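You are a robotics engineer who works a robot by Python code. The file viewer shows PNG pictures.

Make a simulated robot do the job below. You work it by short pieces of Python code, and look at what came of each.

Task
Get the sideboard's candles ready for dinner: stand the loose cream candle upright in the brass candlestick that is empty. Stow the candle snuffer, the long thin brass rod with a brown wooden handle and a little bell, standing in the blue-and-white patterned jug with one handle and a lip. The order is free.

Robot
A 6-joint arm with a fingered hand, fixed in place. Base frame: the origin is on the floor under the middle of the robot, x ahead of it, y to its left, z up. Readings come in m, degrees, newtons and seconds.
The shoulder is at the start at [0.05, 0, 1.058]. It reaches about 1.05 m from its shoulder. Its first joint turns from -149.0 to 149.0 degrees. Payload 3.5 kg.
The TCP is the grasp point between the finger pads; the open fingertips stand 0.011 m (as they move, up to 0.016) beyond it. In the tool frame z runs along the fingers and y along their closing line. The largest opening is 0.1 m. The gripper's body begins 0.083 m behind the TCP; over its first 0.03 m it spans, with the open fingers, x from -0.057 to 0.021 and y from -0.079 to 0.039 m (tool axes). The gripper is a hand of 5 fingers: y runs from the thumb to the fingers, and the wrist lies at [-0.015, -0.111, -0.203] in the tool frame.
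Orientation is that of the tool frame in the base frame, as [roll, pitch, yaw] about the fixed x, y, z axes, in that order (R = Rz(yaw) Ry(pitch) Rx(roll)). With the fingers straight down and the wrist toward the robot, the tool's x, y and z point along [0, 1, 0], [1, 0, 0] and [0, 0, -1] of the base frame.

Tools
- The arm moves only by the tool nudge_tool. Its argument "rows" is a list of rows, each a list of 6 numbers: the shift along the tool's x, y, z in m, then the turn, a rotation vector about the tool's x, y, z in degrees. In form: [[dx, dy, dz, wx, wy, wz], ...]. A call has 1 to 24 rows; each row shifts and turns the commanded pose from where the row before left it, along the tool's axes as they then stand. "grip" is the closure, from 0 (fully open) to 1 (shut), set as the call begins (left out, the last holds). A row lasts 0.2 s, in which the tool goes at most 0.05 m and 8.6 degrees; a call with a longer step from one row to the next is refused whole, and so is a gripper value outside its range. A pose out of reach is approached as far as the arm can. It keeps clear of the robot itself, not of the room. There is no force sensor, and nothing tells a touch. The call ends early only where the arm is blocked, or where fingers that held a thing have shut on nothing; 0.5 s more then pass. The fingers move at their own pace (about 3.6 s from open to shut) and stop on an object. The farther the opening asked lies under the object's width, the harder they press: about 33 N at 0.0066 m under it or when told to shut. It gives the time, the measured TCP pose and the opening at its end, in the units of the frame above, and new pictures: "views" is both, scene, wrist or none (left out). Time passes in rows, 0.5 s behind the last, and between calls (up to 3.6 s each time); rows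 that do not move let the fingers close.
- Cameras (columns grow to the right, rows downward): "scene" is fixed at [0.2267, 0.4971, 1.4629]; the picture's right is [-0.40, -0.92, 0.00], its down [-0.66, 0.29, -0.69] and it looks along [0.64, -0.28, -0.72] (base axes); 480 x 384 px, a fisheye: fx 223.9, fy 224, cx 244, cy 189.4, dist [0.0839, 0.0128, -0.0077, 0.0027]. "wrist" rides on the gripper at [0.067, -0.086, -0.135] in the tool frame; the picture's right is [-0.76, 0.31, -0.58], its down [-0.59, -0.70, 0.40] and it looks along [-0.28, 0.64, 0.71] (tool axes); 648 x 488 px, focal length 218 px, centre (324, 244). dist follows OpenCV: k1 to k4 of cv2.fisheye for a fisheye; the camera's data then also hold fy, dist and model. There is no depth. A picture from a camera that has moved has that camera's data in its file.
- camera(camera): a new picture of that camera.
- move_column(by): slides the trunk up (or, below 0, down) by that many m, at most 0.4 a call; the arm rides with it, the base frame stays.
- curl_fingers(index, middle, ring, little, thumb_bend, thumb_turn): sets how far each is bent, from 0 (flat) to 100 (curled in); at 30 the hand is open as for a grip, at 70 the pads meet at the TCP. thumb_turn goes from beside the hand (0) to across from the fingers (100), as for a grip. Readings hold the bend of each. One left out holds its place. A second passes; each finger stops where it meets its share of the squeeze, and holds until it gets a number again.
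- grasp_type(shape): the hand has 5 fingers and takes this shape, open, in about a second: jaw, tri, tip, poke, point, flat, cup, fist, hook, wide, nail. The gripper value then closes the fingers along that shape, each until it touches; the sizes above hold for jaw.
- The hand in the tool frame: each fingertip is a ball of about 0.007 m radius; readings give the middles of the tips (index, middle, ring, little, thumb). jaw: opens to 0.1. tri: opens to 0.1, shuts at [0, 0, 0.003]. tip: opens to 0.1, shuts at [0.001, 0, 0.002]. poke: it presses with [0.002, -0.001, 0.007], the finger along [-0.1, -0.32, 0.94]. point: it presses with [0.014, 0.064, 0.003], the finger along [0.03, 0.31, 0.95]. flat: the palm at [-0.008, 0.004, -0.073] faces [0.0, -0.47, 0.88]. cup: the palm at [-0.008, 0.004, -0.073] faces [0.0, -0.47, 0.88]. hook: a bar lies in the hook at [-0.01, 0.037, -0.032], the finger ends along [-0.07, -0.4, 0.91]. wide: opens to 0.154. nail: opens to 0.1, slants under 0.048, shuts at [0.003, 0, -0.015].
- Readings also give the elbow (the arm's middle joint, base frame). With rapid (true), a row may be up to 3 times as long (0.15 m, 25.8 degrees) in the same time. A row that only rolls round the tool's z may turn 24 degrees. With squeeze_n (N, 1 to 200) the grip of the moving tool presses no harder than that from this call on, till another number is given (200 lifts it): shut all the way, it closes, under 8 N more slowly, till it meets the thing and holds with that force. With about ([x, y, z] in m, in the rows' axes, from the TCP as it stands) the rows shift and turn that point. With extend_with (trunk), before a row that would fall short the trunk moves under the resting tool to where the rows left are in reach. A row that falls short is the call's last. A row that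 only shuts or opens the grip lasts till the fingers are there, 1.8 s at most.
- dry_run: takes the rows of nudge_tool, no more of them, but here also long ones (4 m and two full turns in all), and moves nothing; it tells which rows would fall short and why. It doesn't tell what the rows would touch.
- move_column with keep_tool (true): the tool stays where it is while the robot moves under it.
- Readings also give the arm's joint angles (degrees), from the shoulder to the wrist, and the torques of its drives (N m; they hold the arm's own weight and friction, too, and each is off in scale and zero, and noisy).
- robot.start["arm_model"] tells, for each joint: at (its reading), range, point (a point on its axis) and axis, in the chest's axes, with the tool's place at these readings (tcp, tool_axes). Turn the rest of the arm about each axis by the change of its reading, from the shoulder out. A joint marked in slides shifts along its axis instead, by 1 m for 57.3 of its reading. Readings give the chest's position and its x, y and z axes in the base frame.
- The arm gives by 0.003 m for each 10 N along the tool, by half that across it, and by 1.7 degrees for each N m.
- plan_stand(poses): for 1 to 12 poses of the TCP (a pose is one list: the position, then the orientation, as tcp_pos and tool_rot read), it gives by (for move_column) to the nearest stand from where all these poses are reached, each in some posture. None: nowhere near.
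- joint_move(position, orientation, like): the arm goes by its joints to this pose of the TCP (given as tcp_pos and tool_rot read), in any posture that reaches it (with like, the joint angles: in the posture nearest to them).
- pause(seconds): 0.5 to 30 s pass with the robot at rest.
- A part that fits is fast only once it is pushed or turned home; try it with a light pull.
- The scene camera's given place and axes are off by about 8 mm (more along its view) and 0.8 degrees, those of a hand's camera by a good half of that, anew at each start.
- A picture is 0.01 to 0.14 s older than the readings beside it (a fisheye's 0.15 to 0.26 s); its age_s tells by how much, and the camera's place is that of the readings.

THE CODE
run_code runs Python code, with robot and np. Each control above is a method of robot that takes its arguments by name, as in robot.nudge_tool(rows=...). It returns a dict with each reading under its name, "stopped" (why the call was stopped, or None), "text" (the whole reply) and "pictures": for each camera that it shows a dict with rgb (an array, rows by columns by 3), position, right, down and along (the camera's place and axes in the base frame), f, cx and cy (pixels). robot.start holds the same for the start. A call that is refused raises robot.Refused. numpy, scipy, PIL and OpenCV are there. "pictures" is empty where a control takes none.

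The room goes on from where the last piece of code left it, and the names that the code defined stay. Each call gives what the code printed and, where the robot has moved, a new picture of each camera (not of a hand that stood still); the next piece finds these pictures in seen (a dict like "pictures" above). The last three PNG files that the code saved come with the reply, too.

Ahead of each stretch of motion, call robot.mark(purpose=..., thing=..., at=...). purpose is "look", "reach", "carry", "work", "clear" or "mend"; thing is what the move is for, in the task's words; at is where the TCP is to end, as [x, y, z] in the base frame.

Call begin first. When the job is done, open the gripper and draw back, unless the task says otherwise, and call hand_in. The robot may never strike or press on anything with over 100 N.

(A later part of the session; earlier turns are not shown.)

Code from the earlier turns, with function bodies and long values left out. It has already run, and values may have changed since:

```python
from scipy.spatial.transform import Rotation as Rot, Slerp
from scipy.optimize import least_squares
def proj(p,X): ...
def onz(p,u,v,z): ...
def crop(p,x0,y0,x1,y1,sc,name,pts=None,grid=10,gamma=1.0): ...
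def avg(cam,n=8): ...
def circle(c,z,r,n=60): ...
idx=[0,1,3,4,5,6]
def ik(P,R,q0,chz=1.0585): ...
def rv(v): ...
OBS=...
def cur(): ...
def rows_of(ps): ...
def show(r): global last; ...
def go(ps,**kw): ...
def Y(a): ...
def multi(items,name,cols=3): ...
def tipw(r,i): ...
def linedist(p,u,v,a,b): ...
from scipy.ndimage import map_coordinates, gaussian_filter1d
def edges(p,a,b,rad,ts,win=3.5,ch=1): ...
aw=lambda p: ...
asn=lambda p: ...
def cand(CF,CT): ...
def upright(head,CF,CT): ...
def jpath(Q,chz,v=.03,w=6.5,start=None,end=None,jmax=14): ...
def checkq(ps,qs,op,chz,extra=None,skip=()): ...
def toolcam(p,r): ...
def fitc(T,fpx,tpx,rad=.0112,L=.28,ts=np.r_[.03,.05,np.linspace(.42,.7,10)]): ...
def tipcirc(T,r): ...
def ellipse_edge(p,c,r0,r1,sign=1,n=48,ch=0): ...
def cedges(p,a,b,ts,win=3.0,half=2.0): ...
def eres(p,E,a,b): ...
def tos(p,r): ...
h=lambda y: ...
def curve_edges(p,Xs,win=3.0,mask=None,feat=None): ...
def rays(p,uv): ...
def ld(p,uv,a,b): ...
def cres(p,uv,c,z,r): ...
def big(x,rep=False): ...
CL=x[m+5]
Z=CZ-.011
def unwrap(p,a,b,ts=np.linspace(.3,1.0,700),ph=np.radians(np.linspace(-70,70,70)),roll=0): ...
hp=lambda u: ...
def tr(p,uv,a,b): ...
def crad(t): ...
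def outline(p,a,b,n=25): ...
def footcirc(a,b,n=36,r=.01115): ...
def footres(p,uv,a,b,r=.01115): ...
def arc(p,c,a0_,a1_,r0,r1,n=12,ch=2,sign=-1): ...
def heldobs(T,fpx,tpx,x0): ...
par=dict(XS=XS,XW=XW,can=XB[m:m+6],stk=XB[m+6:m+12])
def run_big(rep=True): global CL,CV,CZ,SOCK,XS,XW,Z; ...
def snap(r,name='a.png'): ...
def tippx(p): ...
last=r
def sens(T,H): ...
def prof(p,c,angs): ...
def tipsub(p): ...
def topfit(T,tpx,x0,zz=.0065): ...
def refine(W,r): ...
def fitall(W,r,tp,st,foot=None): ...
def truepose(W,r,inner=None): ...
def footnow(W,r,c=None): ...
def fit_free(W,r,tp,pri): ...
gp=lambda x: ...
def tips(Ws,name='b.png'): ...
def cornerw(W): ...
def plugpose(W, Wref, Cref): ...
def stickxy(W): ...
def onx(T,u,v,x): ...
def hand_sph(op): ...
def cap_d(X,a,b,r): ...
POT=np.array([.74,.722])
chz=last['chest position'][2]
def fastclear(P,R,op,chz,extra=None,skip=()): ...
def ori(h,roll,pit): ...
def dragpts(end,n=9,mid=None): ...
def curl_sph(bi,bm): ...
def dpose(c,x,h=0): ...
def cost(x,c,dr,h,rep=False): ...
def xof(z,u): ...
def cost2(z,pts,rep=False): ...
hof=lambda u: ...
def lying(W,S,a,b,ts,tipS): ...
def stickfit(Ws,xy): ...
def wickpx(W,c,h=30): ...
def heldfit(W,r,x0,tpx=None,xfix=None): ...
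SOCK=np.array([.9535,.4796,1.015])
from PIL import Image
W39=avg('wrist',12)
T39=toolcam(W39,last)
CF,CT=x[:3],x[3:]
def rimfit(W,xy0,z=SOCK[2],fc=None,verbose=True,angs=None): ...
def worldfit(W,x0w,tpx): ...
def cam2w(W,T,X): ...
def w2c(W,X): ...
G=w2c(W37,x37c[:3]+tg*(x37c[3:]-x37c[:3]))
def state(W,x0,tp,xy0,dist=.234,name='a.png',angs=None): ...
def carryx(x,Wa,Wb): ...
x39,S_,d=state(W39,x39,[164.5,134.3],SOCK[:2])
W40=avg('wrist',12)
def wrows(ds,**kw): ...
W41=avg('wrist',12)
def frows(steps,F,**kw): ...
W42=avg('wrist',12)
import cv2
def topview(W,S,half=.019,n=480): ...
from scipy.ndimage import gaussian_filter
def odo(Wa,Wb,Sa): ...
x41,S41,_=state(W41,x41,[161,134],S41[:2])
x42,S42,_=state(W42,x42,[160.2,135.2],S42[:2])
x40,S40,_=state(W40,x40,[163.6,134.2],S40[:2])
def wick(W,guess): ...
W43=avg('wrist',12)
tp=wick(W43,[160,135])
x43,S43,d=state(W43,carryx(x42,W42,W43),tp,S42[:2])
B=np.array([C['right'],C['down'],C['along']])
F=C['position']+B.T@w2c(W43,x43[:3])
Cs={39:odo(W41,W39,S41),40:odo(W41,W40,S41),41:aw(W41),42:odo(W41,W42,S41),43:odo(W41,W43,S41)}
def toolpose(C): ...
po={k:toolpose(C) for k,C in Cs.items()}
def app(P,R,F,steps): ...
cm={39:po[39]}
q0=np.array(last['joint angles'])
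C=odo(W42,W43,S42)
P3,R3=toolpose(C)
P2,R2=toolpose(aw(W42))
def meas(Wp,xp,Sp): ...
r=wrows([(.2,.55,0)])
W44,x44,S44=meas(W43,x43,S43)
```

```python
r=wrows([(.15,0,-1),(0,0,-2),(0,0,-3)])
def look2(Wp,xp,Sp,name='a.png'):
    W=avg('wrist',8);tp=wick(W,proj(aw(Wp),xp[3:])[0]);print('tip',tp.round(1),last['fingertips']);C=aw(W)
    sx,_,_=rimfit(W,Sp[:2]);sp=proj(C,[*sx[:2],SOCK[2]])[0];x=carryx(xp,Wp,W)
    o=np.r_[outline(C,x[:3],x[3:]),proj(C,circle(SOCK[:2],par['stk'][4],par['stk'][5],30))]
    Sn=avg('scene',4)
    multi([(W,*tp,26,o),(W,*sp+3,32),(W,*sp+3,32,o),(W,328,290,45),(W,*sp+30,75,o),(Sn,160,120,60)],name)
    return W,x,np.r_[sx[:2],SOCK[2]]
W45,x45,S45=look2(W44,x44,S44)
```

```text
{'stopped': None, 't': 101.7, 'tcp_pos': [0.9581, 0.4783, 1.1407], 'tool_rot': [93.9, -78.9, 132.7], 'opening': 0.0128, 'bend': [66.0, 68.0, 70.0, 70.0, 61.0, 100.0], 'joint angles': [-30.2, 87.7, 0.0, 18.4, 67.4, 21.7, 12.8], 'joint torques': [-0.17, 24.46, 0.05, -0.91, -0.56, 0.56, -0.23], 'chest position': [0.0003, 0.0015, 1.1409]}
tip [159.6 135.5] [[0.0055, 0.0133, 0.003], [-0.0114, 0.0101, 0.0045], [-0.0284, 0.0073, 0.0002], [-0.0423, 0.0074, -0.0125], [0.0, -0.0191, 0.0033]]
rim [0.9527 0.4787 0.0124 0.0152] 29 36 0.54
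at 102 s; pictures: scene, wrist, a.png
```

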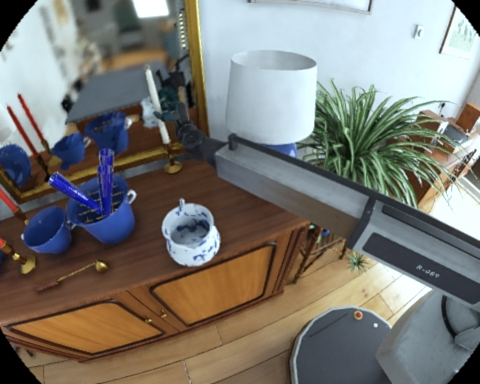

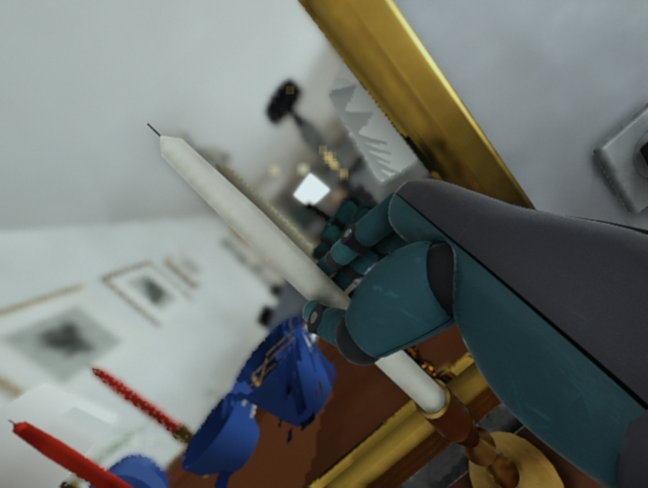

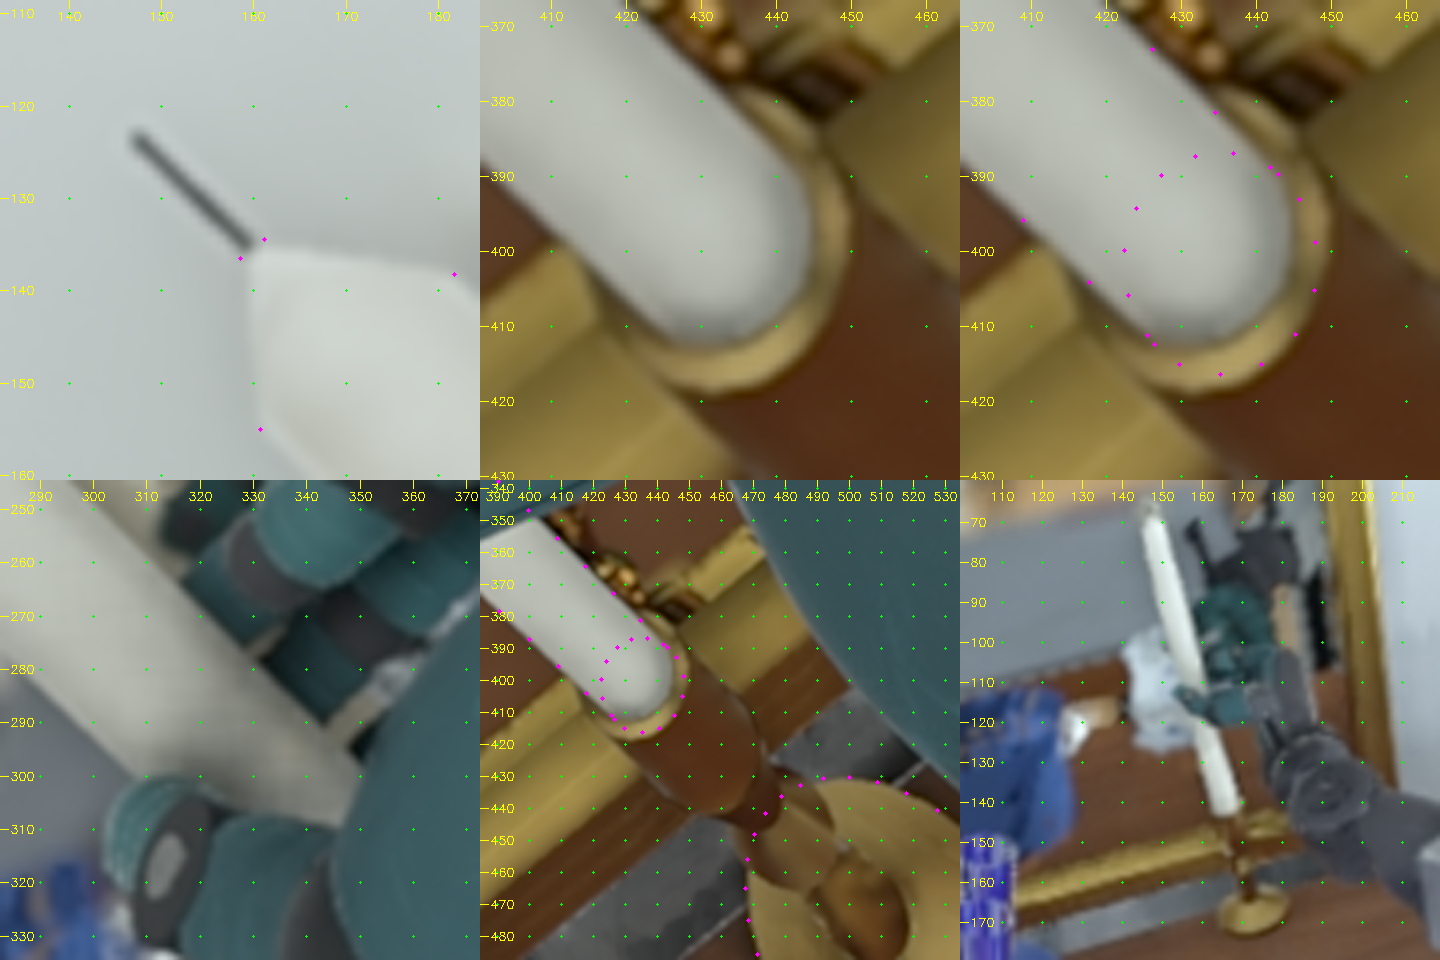

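```python
P,R=cur()
robot.mark(purpose="work",thing="cream candle",at=(P+[-.003,-.003,-.025]).round(4).tolist())
r=frows([(0,0,-3,.5,-.4,0),(0,0,-4,.5,-.4,0),(0,0,-5,.5,-.4,0),(0,0,-5),(0,0,-4),(0,0,-2),(0,0,-1.5)],S45)
W46,x46,S46=look2(W45,x45,S45)
```

```text
{'stopped': None, 't': 103.6, 'tcp_pos': [0.9556, 0.4751, 1.1203], 'tool_rot': [82.1, -79.3, 144.2], 'opening': 0.0128, 'bend': [66.0, 68.0, 70.0, 70.0, 61.0, 100.0], 'joint angles': [-30.2, 85.6, 0.0, 18.3, 59.9, 23.7, 22.0], 'joint torques': [-1.02, 15.08, -0.35, -2.23, -0.16, -0.38, -0.55], 'chest position': [-0.0006, 0.001, 1.141]}
tip [157.7 134.4] [[0.0055, 0.0133, 0.003], [-0.0114, 0.0101, 0.0045], [-0.0279, 0.0083, 0.0007], [-0.0423, 0.0074, -0.0125], [0.0004, -0.0178, 0.0034]]
rim [0.9532 0.4779 0.0121 0.0152] 28 34 0.33
at 104 s; pictures: scene, wrist, a.png
```

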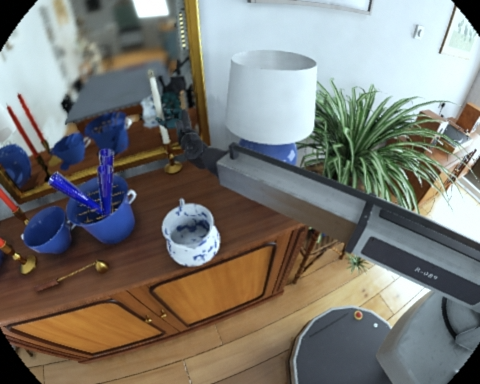

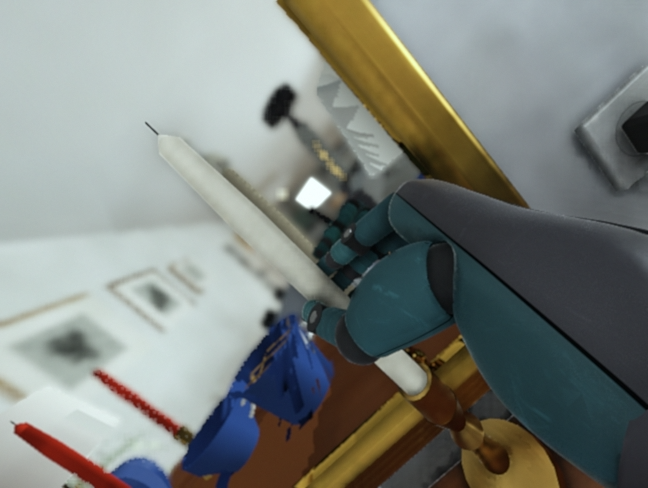

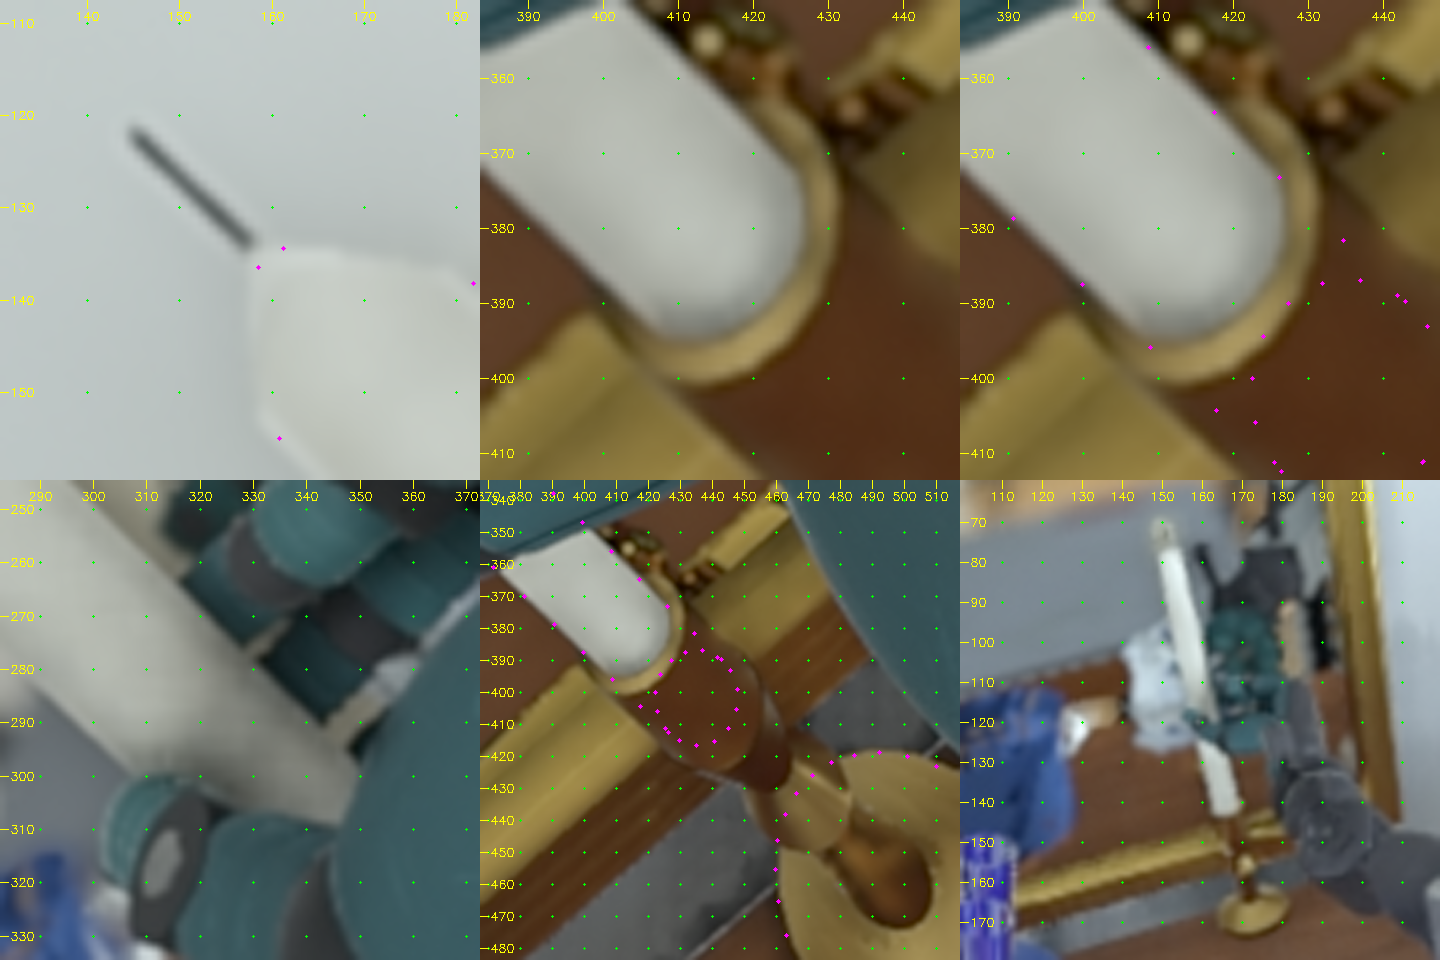

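```python
C=aw(W39);S39_=np.array([.9547,.4796,1.015])
tv=topview(W39,S39_).astype(float);tv=np.clip((tv/255)**.55*300,0,255).astype(np.uint8);outs=[tv.copy()]
for D in(.024,.028):
    im=tv.copy();X=circle(S39_[:2],1.015-D,.012,90);X=C['position']+(X-C['position'])*((1.015-C['position'][2])/(X[:,2]-C['position'][2]))[:,None]
    for p in X: cv2.circle(im,(int(240-(p[1]-S39_[1])/.019*240),int(240-(p[0]-S39_[0])/.019*240)),1,(255,255,255),-1)
    outs.append(im)
Image.fromarray(np.hstack(outs)).save('a.png')
def tipz(W,S,tp,x0):
    C=aw(W);E=np.array(cedges(C,x0[:3],x0[3:],np.r_[np.linspace(.12,.2,6),np.linspace(.57,.94,20)],win=3))[:,2:]
    def f(x):
        a,b=x[:3],x[3:6];t,rr=tr(C,E,a,b);Sx=C['position']+(S-C['position'])*x[6];ax=(b-a)/CL
        return np.r_[(rr-crad(t))/.001,(np.linalg.norm(a-b)-CL)/.0001,(proj(C,b)[0]-tp)/.3,np.cross(Sx-a,ax)/.0004,np.cross(C['position']+np.array([C['right'],C['down'],C['along']]).T@G-a,ax)/.0006,(x[6]-1)/.006]
    x=least_squares(f,np.r_[x0,1],loss='soft_l1',x_scale=.001).x;Sx=C['position']+(S-C['position'])*x[6];print('depth',(Sx[2]-x[2]).round(4),x[6].round(4),np.degrees((x[3:6]-x[:3])/CL)[:2].round(2));return x[:6]
tipz(W44,S44,wick(W44,[160,135]),x44);tipz(W45,S45,wick(W45,[160,135]),x45);x46=tipz(W46,S46,wick(W46,[158,135]),x46)
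```

```text
depth 0.0015 0.9998 [1.42 1.63]
depth 0.0068 0.9996 [1.34 1.5 ]
depth 0.0273 0.9992 [ 0.14 -0.11]
at 104 s; pictures: a.png
```

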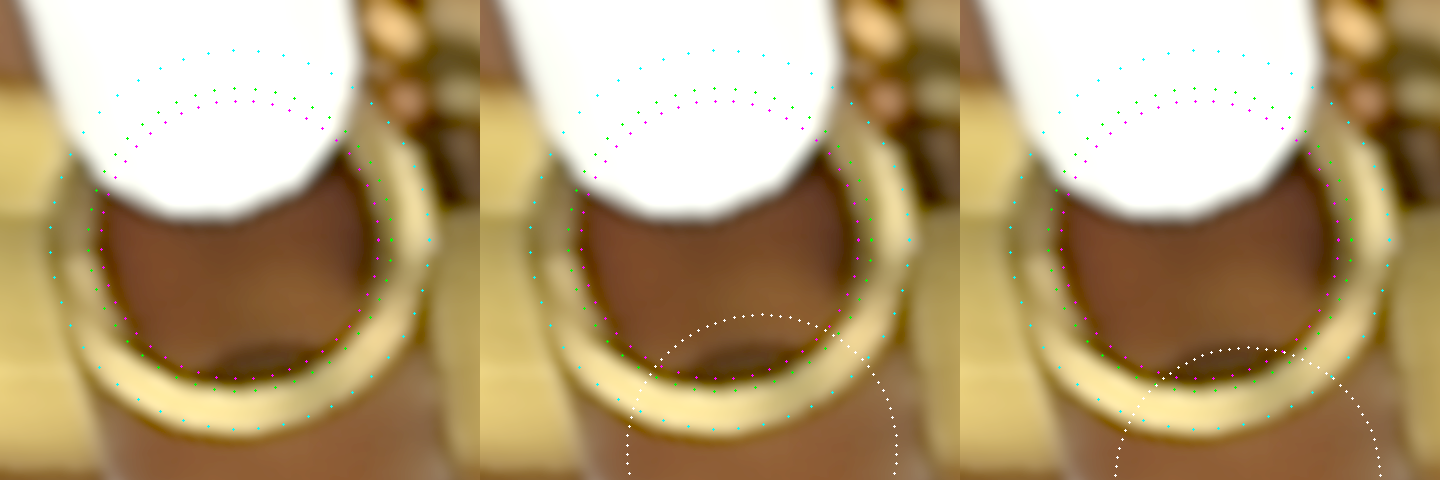

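```python
r=wrows([(0,0,-2),(0,0,-2)])
W47,x47,S47=look2(W46,x46,S46);x47=tipz(W47,S47,wick(W47,[158,135]),x47)
```

```text
{'stopped': None, 't': 104.3, 'tcp_pos': [0.9543, 0.4753, 1.1168], 'tool_rot': [81.7, -79.2, 144.4], 'opening': 0.0126, 'bend': [66.0, 68.0, 70.0, 70.0, 62.0, 100.0], 'joint angles': [-30.2, 85.4, 0.0, 18.3, 59.4, 23.8, 22.5], 'joint torques': [-0.86, 11.61, -0.28, -1.92, -0.14, -0.74, -0.6], 'chest position': [-0.0011, 0.0011, 1.1416]}
tip [153.9 132.1] [[0.0067, 0.013, 0.0033], [-0.0114, 0.0101, 0.0045], [-0.0265, 0.0074, 0.0001], [-0.0423, 0.0074, -0.0125], [0.0037, -0.0179, 0.0026]]
rim [0.9533 0.4786 0.0123 0.0152] 29 33 0.43
depth 0.0273 0.9986 [0.21 0.13]
at 104 s; pictures: scene, wrist, a.png
```

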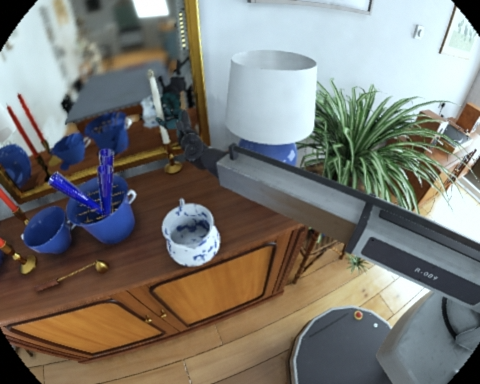

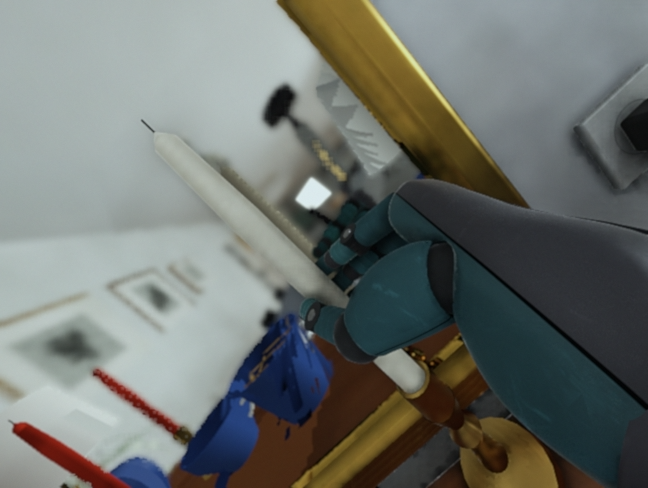

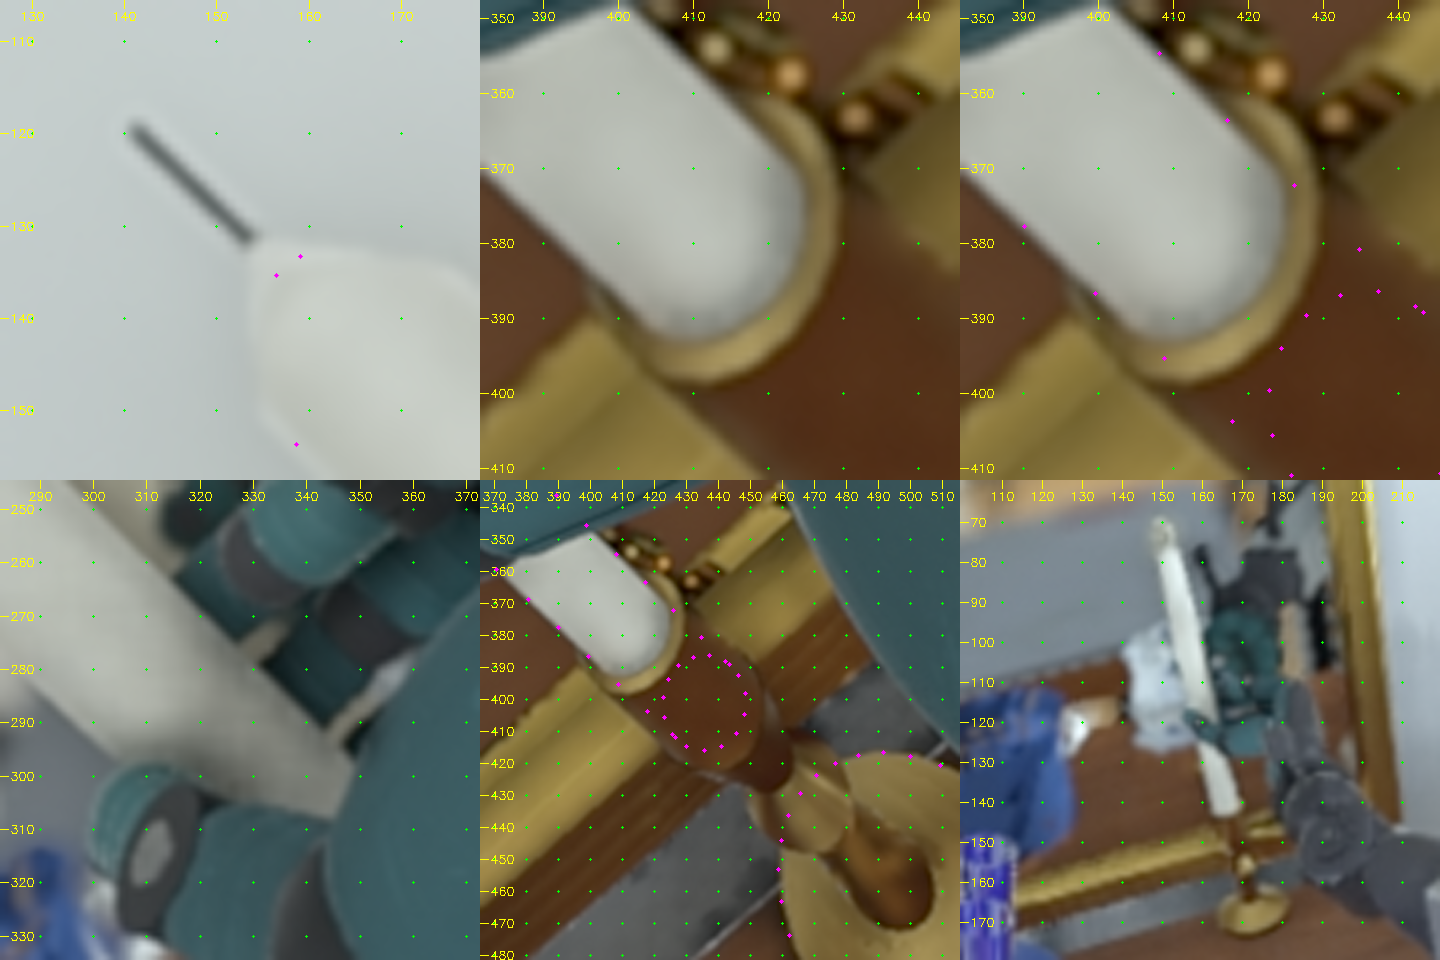

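```python
P,R=cur();print(R.round(2));print(fastclear(P+[0,0,.003],R,.042,chz)[0][:4])
hd=lambda a:np.array([np.cos(np.radians(a)),np.sin(np.radians(a)),0])
Pe=P+[0,0,.004]-.025*hd(44)-.06*hd(28)
robot.mark(purpose="clear",thing="cream candle",at=Pe.round(4).tolist())
r=wrows([(0,0,3.5),(0,0,3.5)])
r=robot.nudge_tool(rows=[[0]*6],grip=.58);show(r);print(r['fingertips'])
W48,x48,S48=look2(W47,x47,S47)
```

```text
[[-0.15  0.71  0.69]
 [ 0.11 -0.68  0.72]
 [ 0.98  0.19  0.03]]
[(0.0041, 'tips', 'wall'), (0.0366, 'boom', 'shade'), (0.0639, 'boom', 'jug'), (0.0655, 'tips', 'stick')]
{'stopped': None, 't': 104.9, 'tcp_pos': [0.9558, 0.4747, 1.118], 'tool_rot': [82.8, -79.5, 143.5], 'opening': 0.0124, 'bend': [67.0, 69.0, 70.0, 70.0, 62.0, 100.0], 'joint angles': [-30.1, 85.7, 0.0, 18.3, 60.4, 23.3, 21.5], 'joint torques': [0.57, 24.43, -0.15, -3.06, -0.47, 0.64, -0.25], 'chest position': [-0.0002, 0.0025, 1.1404]}
{'stopped': None, 't': 106.6, 'tcp_pos': [0.9557, 0.476, 1.1195], 'tool_rot': [82.9, -79.4, 143.4], 'opening': 0.0417, 'bend': [54.0, 53.0, 53.0, 53.0, 54.0, 100.0], 'joint angles': [-30.2, 85.7, 0.0, 18.3, 60.4, 23.4, 21.4], 'joint torques': [-0.45, 24.05, -0.08, -2.52, -0.57, 0.56, -0.18], 'chest position': [-0.0002, 0.0025, 1.1406]}
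[[0.006, 0.028, 0.0043], [-0.0115, 0.0275, 0.0042], [-0.0268, 0.0284, -0.0003], [-0.0427, 0.0299, -0.0122], [-0.0002, -0.0304, 0.0032]]
tip [161.3 136. ] [[0.006, 0.028, 0.0043], [-0.0115, 0.0275, 0.0042], [-0.0268, 0.0284, -0.0003], [-0.0427, 0.0299, -0.0122], [-0.0002, -0.0304, 0.0032]]
rim [0.9532 0.4774 0.012  0.0152] 25 33 0.27
at 107 s; pictures: scene, wrist, a.png
```

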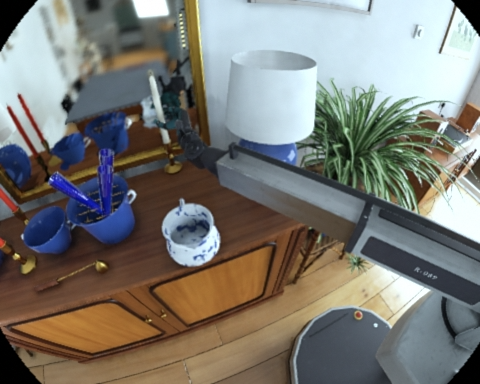

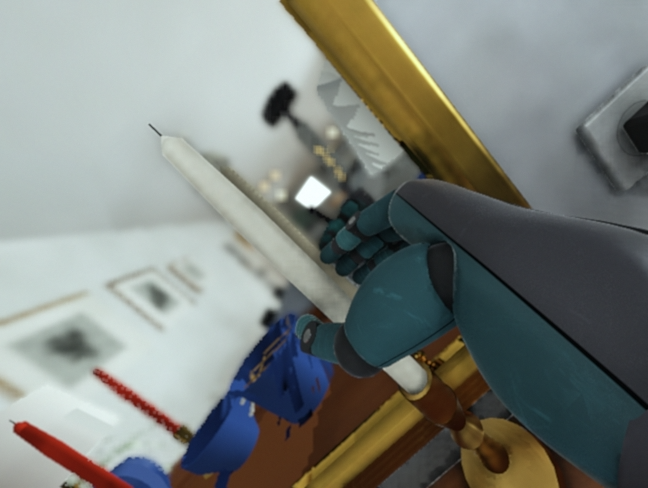

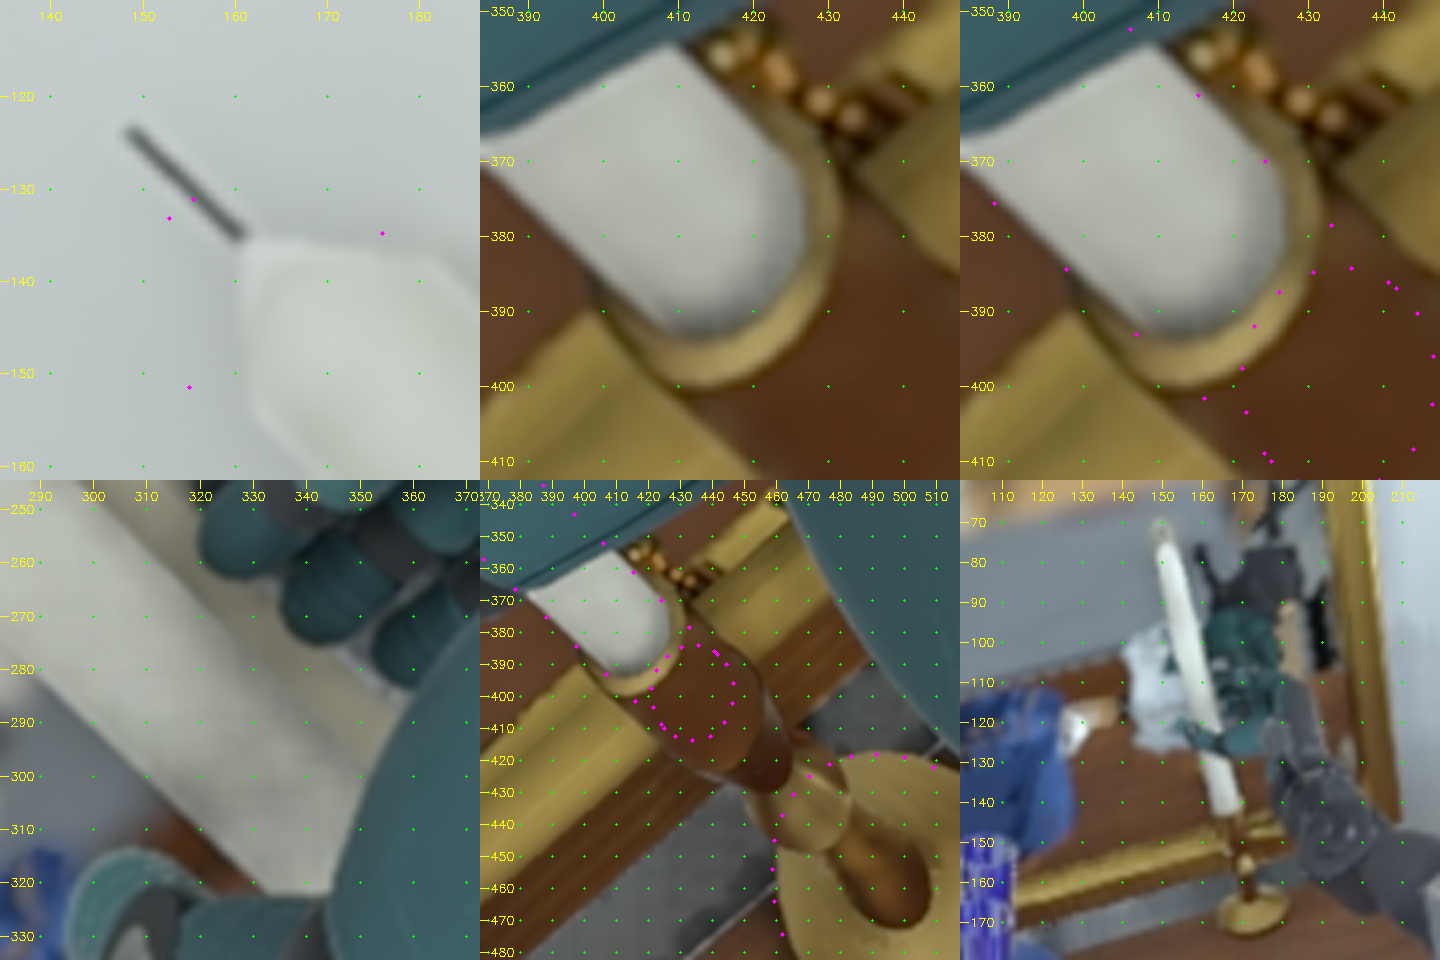

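```python
SN=avg('scene',30);AS=asn(SN)
crop(SN,20,240,120,310,12,'a.png',None,10,.8)
for n,uv,z in(('bell',(101,266),.9),('rodend',(95,262),.895),('joint',(57,281),.892),('hend',(36,289),.892)): print(n,onz(AS,uv,z).round(4) if onz.__code__.co_argcount==3 else onz(AS,*uv,z).round(4))
names=[k for k,v in globals().items() if isinstance(v,dict) and 'rgb' in v and v['rgb'].shape[1]==648 and k.startswith('W')]
for k in names:
    C=aw(globals()[k]);X=np.array([[.605,.78,.9],[.6,1.0,.89]]);q=proj(C,X)
    ok=((X-C['position'])@C['along']>0)&(q[:,0]>0)&(q[:,0]<648)&(q[:,1]>0)&(q[:,1]<488)
    if ok.any(): print(k,q.round(0),C['position'].round(2))
print(robot.start['arm_model'])
```

```text
bell [0.6032 0.7738 0.9   ]
rodend [0.6264 0.7955 0.895 ]
joint [0.6025 0.9304 0.892 ]
hend [0.5958 1.0096 0.892 ]
{'at': [10.55, 127.04, 0.0, 5.62, 6.34, -90.53, -8.41], 'range': [[-147.0, 147.0], [38.0, 138.0], [0.0, 0.0], [0.0, 19.0], [-164.0, 164.0], [-115.0, 115.0], [-172.0, 172.0]], 'point': [[0.0507, -0.0005, -0.1297], [0.0509, -0.0005, 0.0003], [0.3335, -0.0532, 0.2169], [0.4263, -0.0705, 0.288], [0.4263, -0.0705, 0.288], [0.5048, -0.0852, 0.3481], [0.5439, -0.0851, 0.2962]], 'axis': [[-0.0008, 0.0005, -1.0], [-0.183, -0.9831, -0.0004], [0.0, 0.0, 0.0], [0.7852, -0.1464, 0.6017], [0.7852, -0.1464, 0.6017], [-0.1166, -0.9892, -0.0886], [0.6008, 0.0008, -0.7994]], 'slides': [False, False, False, True, False, False, False], 'tcp': [0.6158, -0.07, 0.1451], 'tool_axes': [[-0.0003, 1.0, 0.0008], [1.0, 0.0003, -0.0012], [-0.0012, 0.0008, -1.0]]}
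at 107 s; pictures: a.png
```

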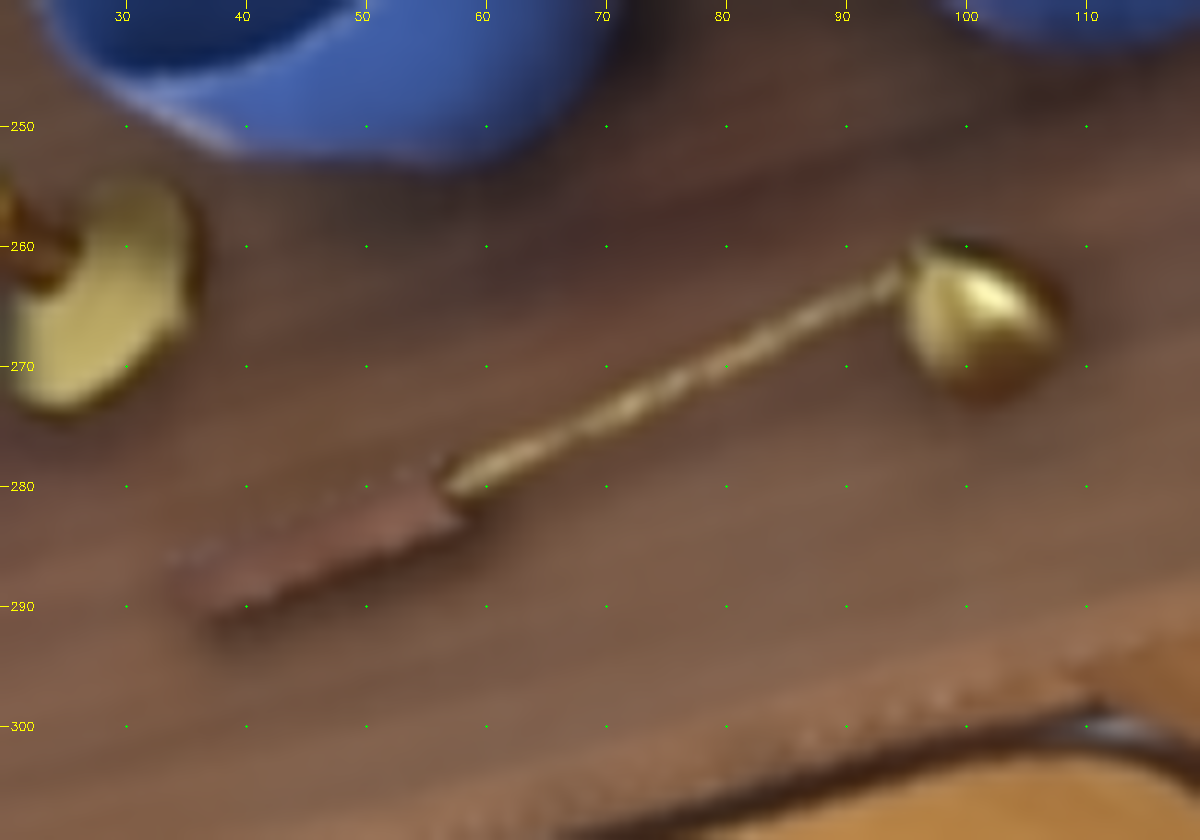

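```python
def capd(X,a,b,r):
    a=np.array(a,float);b=np.array(b,float);t=np.clip((X-a)@(b-a)/((b-a)@(b-a)),0,1);return np.linalg.norm(X-a-t[:,None]*(b-a),axis=1)-r
OBS['cream']=lambda X:capd(X,[.9535,.4785,1.0],[.9535,.4785,1.27],.0115)
P,R=cur();qa=ik(P,R,last['joint angles'],chz)
RA=Y(100)@rv([0,35,0]);PA=np.array([.565,.725,.99])
for q0 in([-57,87,0,17,-30,-30,30],[-57,87,0,17,150,30,-150],[-57,87,0,17,-150,30,150]): print(ik(PA,RA,q0,chz).round(1))
qA=ik(PA,RA,[-57,87,0,17,-30,-30,30],chz)
q1=ik(P-.025*hd(44),R,qa,chz);q2=ik(P-.025*hd(44)-.05*hd(26)+[0,0,.005],R,qa,chz);print(qa.round(1),q1.round(1),q2.round(1))
```

```text
[-53.5  90.5   0.   13.8  -7.1 -41.8  58.8]
[ -53.5   90.5    0.    13.8  172.9   41.8 -121.2]
[ -53.5   90.5    0.    13.8 -187.1   41.8  238.8]
[-30.3  85.6   0.   18.4  60.3  23.6  21.5] [-29.9  85.5   0.   17.   59.5  23.3  22.4] [-30.2  85.5   0.   14.1  60.   23.5  21.8]
at 107 s; pictures: none, as the robot has not moved
```

```python
Q=[qa,q1,q2,[-33.5,86.3,0,9.5,50,12,28],[-42,87.5,0,7.5,27,-15,42],[-50.5,89.3,0,10,3,-35,54],qA]
ps,qs=jpath(Q,chz,v=.035,w=7.5,jmax=13)
for (p,r_),q in zip(ps,qs):
    c=fastclear(p,r_,.042,chz)[0]
    print(p.round(3),q.round(0),c[:3])
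print(len(ps),robot.dry_run(rows=rows_of(ps)[:24])['text'])
def camat(P,R):
    q=dict(T39);q['position']=P+R@T39['position']
    for k in('right','down','along'): q[k]=R@T39[k]
    return q
print(proj(camat(PA,RA),np.array([[.605,.775,.9],[.6,.93,.89],[.596,1.01,.89]])).round(0))
```

```text
[0.956 0.476 1.119] [-30.  86.   0.  18.  60.  24.  22.] [(0.0027, 'tips', 'wall'), (0.0056, 'thumb', 'cream'), (0.0358, 'boom', 'shade')]
[0.949 0.468 1.119] [-30.  86.   0.  18.  60.  23.  22.] [(0.006, 'thumb', 'cream'), (0.0095, 'tips', 'wall'), (0.0331, 'boom', 'shade')]
[0.929 0.454 1.12 ] [-30.  85.   0.  16.  60.  23.  22.] [(0.0228, 'tips', 'cream'), (0.0292, 'tips', 'wall'), (0.0339, 'boom', 'shade')]
[0.898 0.439 1.124] [-30.  86.   0.  14.  60.  24.  22.] [(0.0364, 'wrist', 'shade'), (0.0468, 'tips', 'cream'), (0.0605, 'tips', 'wall')]
[0.864 0.436 1.127] [-31.  86.   0.  13.  59.  22.  23.] [(0.0388, 'wrist', 'shade'), (0.0665, 'wrist', 'jug'), (0.069, 'tips', 'cream')]
[0.831 0.449 1.128] [-32.  86.   0.  11.  56.  19.  24.] [(0.0465, 'wrist', 'shade'), (0.0639, 'wrist', 'jug'), (0.0875, 'tips', 'cream')]
[0.801 0.466 1.126] [-33.  86.   0.  10.  53.  15.  26.] [(0.0593, 'wrist', 'shade'), (0.0628, 'wrist', 'jug'), (0.1091, 'tips', 'cream')]
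[0.774 0.487 1.122] [-34.  86.   0.   9.  49.  11.  29.] [(0.0615, 'wrist', 'jug'), (0.074, 'wrist', 'shade'), (0.119, 'thumb', 'pot')]
[0.747 0.509 1.115] [-35.  87.   0.   9.  46.   7.  31.] [(0.0602, 'wrist', 'jug'), (0.0884, 'wrist', 'shade'), (0.1031, 'thumb', 'pot')]
[0.721 0.529 1.105] [-36.  87.   0.   8.  42.   2.  33.] [(0.057, 'palm', 'jug'), (0.0909, 'thumb', 'pot'), (0.1031, 'wrist', 'shade')]
[0.694 0.549 1.094] [-38.  87.   0.   8.  39.  -2.  35.] [(0.0488, 'palm', 'jug'), (0.0723, 'tips', 'pot'), (0.1182, 'wrist', 'shade')]
[0.668 0.568 1.081] [-39.  87.   0.   8.  35.  -7.  37.] [(0.0425, 'palm', 'jug'), (0.0535, 'tips', 'pot'), (0.1338, 'wrist', 'shade')]
[0.641 0.586 1.067] [-41.  87.   0.   8.  31. -11.  40.] [(0.0335, 'palm', 'jug'), (0.0487, 'tips', 'pot'), (0.1449, 'tips', 'top')]
[0.615 0.603 1.051] [-42.  88.   0.   8.  26. -16.  43.] [(0.0185, 'fing', 'jug'), (0.0437, 'tips', 'pot'), (0.1306, 'tips', 'top')]
[0.591 0.622 1.035] [-44.  88.   0.   8.  20. -21.  46.] [(0.0076, 'fing', 'jug'), (0.0436, 'tips', 'pot'), (0.1159, 'tips', 'top')]
[0.569 0.642 1.017] [-47.  88.   0.   8.  14. -27.  49.] [(0.0025, 'fing', 'jug'), (0.0543, 'fing', 'pot'), (0.1012, 'tips', 'top')]
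[0.552 0.664 1.   ] [-50.  89.   0.  10.   6. -33.  53.] [(0.0091, 'palm', 'jug'), (0.0633, 'fing', 'pot'), (0.0886, 'tips', 'top')]
[0.551 0.693 0.991] [-52.  90.   0.  11.  -2. -38.  56.] [(0.0346, 'palm', 'jug'), (0.0536, 'fing', 'pot'), (0.0821, 'tips', 'top')]
[0.561 0.715 0.99 ] [-53.  90.   0.  13.  -6. -41.  58.] [(0.0385, 'palm', 'pot'), (0.0568, 'palm', 'jug'), (0.0825, 'tips', 'top')]
[0.565 0.725 0.99 ] [-54.  91.   0.  14.  -7. -42.  59.] [(0.0322, 'palm', 'pot'), (0.0663, 'palm', 'jug'), (0.0833, 'tips', 'top')]
20 every row is in reach
fingertips at the last pose, as now bent (base frame): [[0.591, 0.736, 0.989], [0.593, 0.722, 0.979], [0.597, 0.707, 0.973], [0.601, 0.688, 0.974], [0.535, 0.721, 0.986]]
[[302. 282.]
 [208. 241.]
 [168. 223.]]
at 107 s; pictures: scene, wrist
```

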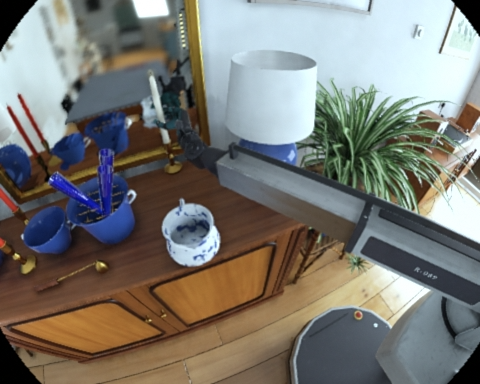

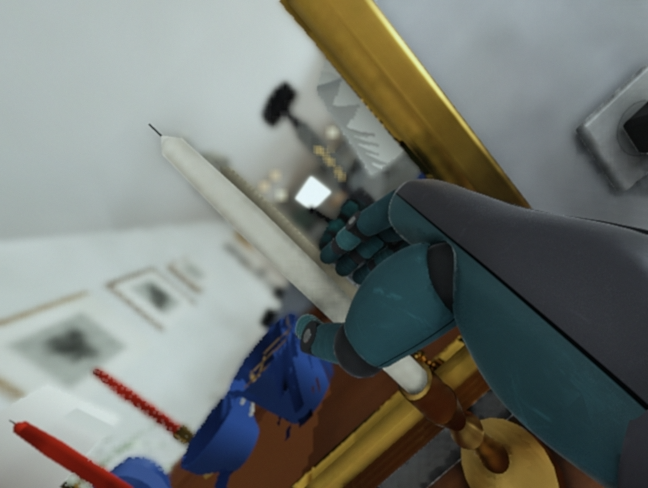

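```python
PA=np.array([.545,.72,1.015]);RA=Y(100)@rv([0,33,0]);qA=ik(PA,RA,[-57,87,0,17,-30,-30,30],chz)
Q=[qa,q1,q2,[-33.5,87.5,0,9.3,50,12,28],[-42,91,0,7,27,-15,42],[-50.5,93,0,9.5,4,-36,54],qA]
ps,qs=jpath(Q,chz,v=.035,w=7.5,jmax=13)
for (p,r_),q in zip(ps,qs):
    c=fastclear(p,r_,.042,chz)[0]
    print(p.round(3),q.round(0),c[:2])
print(proj(camat(PA,RA),np.array([[.605,.775,.9],[.6,.93,.89],[.596,1.01,.89]])).round(0))
JUG=np.array([.574,.4917])
o=proj(AS,np.r_[circle(POT,1.035,.1,40),circle(POT,Z,.068,30),circle(JUG,1.007,.067,30),circle(JUG,.89,.045,24)])
crop(SN,55,165,235,280,8,'a.png',o,10,.8)
```

```text
[0.956 0.476 1.119] [-30.  86.   0.  18.  60.  24.  22.] [(0.0027, 'tips', 'wall'), (0.0056, 'thumb', 'cream')]
[0.949 0.468 1.119] [-30.  86.   0.  18.  60.  23.  22.] [(0.006, 'thumb', 'cream'), (0.0095, 'tips', 'wall')]
[0.929 0.454 1.12 ] [-30.  85.   0.  16.  60.  23.  22.] [(0.0227, 'tips', 'cream'), (0.0291, 'tips', 'wall')]
[0.898 0.439 1.124] [-30.  86.   0.  14.  60.  24.  22.] [(0.0365, 'wrist', 'shade'), (0.0466, 'tips', 'cream')]
[0.865 0.435 1.13 ] [-31.  86.   0.  13.  59.  22.  23.] [(0.0378, 'wrist', 'shade'), (0.0678, 'wrist', 'jug')]
[0.832 0.447 1.136] [-32.  86.   0.  11.  56.  19.  24.] [(0.0435, 'wrist', 'shade'), (0.0683, 'wrist', 'jug')]
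[0.802 0.463 1.14 ] [-33.  87.   0.  10.  53.  15.  26.] [(0.0553, 'wrist', 'shade'), (0.071, 'wrist', 'jug')]
[0.773 0.483 1.142] [-34.  88.   0.   9.  49.  11.  28.] [(0.0707, 'wrist', 'shade'), (0.0742, 'wrist', 'jug')]
[0.746 0.504 1.141] [-35.  88.   0.   9.  46.   7.  30.] [(0.0776, 'wrist', 'jug'), (0.0857, 'wrist', 'shade')]
[0.718 0.525 1.138] [-36.  89.   0.   8.  42.   3.  33.] [(0.0817, 'wrist', 'jug'), (0.0844, 'thumb', 'pot')]
[0.69  0.545 1.132] [-38.  89.   0.   8.  39.  -2.  35.] [(0.0687, 'tips', 'pot'), (0.0815, 'palm', 'jug')]
[0.662 0.564 1.124] [-39.  90.   0.   7.  35.  -7.  38.] [(0.0568, 'tips', 'pot'), (0.0813, 'palm', 'jug')]
[0.635 0.583 1.114] [-41.  91.   0.   7.  30. -12.  40.] [(0.0532, 'tips', 'pot'), (0.0751, 'fing', 'jug')]
[0.609 0.602 1.101] [-43.  91.   0.   7.  25. -17.  43.] [(0.0579, 'tips', 'pot'), (0.0633, 'fing', 'jug')]
[0.585 0.623 1.087] [-45.  92.   0.   7.  20. -22.  46.] [(0.055, 'fing', 'jug'), (0.0612, 'tips', 'pot')]
[0.564 0.646 1.071] [-47.  93.   0.   8.  13. -28.  50.] [(0.0508, 'fing', 'jug'), (0.0596, 'tips', 'pot')]
[0.547 0.667 1.052] [-50.  93.   0.   9.   6. -35.  53.] [(0.05, 'fing', 'jug'), (0.0634, 'tips', 'pot')]
[0.541 0.69  1.031] [-52.  93.   0.  11.  -2. -40.  57.] [(0.0572, 'fing', 'jug'), (0.0618, 'fing', 'pot')]
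[0.543 0.711 1.02 ] [-54.  93.   0.  12.  -7. -44.  59.] [(0.057, 'fing', 'pot'), (0.0731, 'palm', 'jug')]
[0.545 0.72  1.015] [-55.  93.   0.  13.  -9. -46.  60.] [(0.0538, 'fing', 'pot'), (0.0809, 'palm', 'jug')]
[[305. 277.]
 [218. 239.]
 [180. 221.]]
at 107 s; pictures: a.png
```

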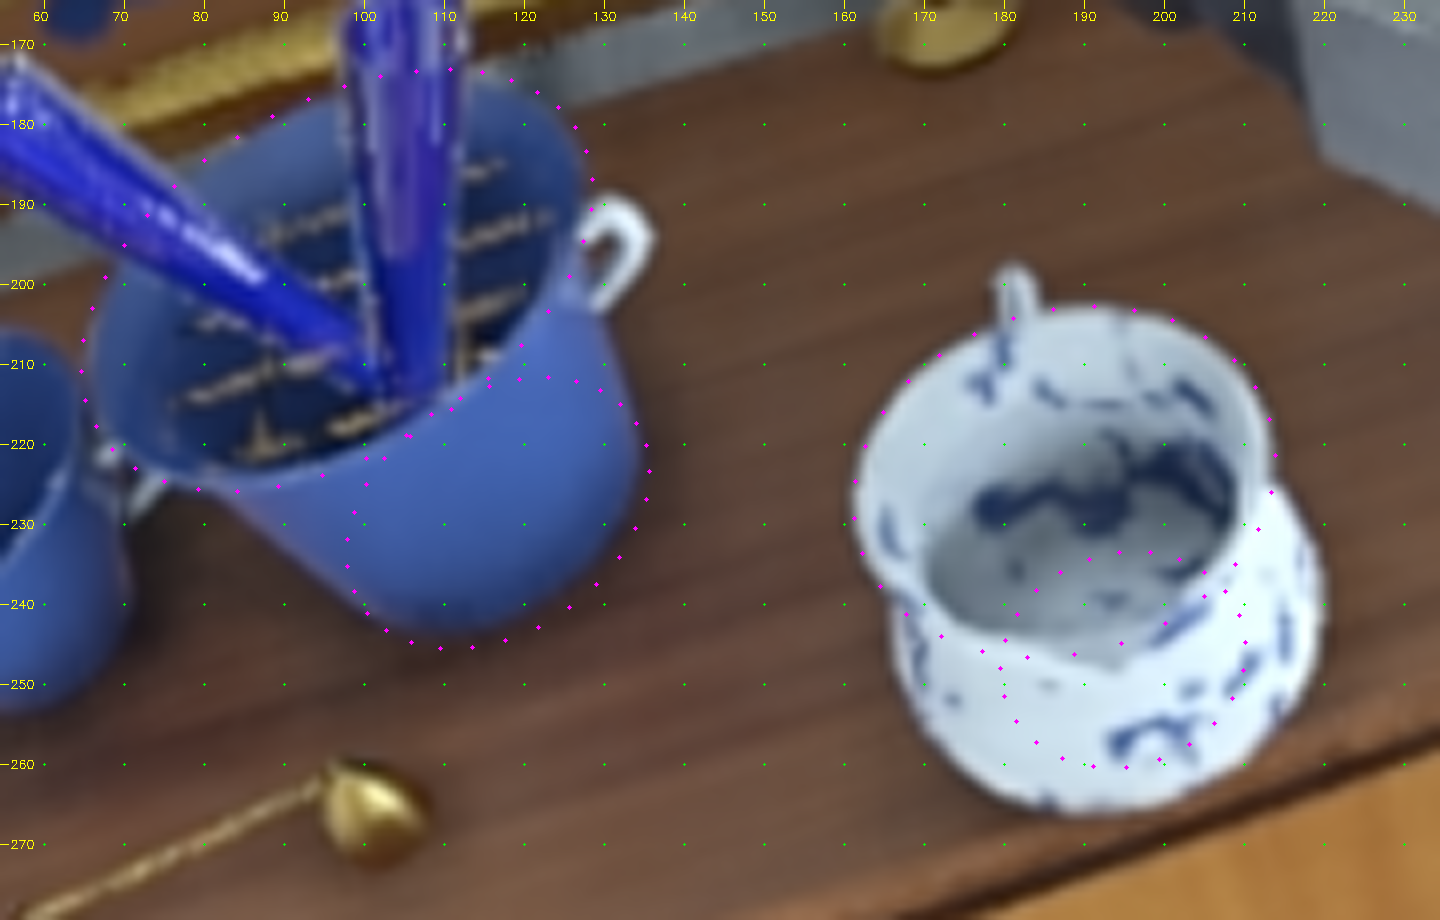

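```python
robot.mark(purpose="reach",thing="candle snuffer",at=[0.612,0.80,0.90])
r=go(ps)
W50=avg('wrist',10);S50=avg('scene',10)
crop(W50,160,190,340,320,8,'a.png',None,10,.75)
crop(S50,120,55,220,185,7,'b.png',outline(asn(S50),np.array([.9535,.4785,.989]),np.array([.9535,.4785,.989+CL]),8),10,1)
```

```text
{'stopped': None, 't': 111.5, 'tcp_pos': [0.5458, 0.7212, 1.0131], 'tool_rot': [179.9, -32.9, 99.7], 'opening': 0.0418, 'bend': [54.0, 53.0, 53.0, 53.0, 53.0, 100.0], 'joint angles': [-54.9, 92.9, 0.0, 13.0, -9.6, -45.7, 60.1], 'joint torques': [0.14, 20.18, -0.4, 1.74, -0.13, 1.05, -0.22], 'chest position': [-0.0018, 0.0017, 1.1407]}
at 111 s; pictures: scene, wrist, a.png, b.png
```

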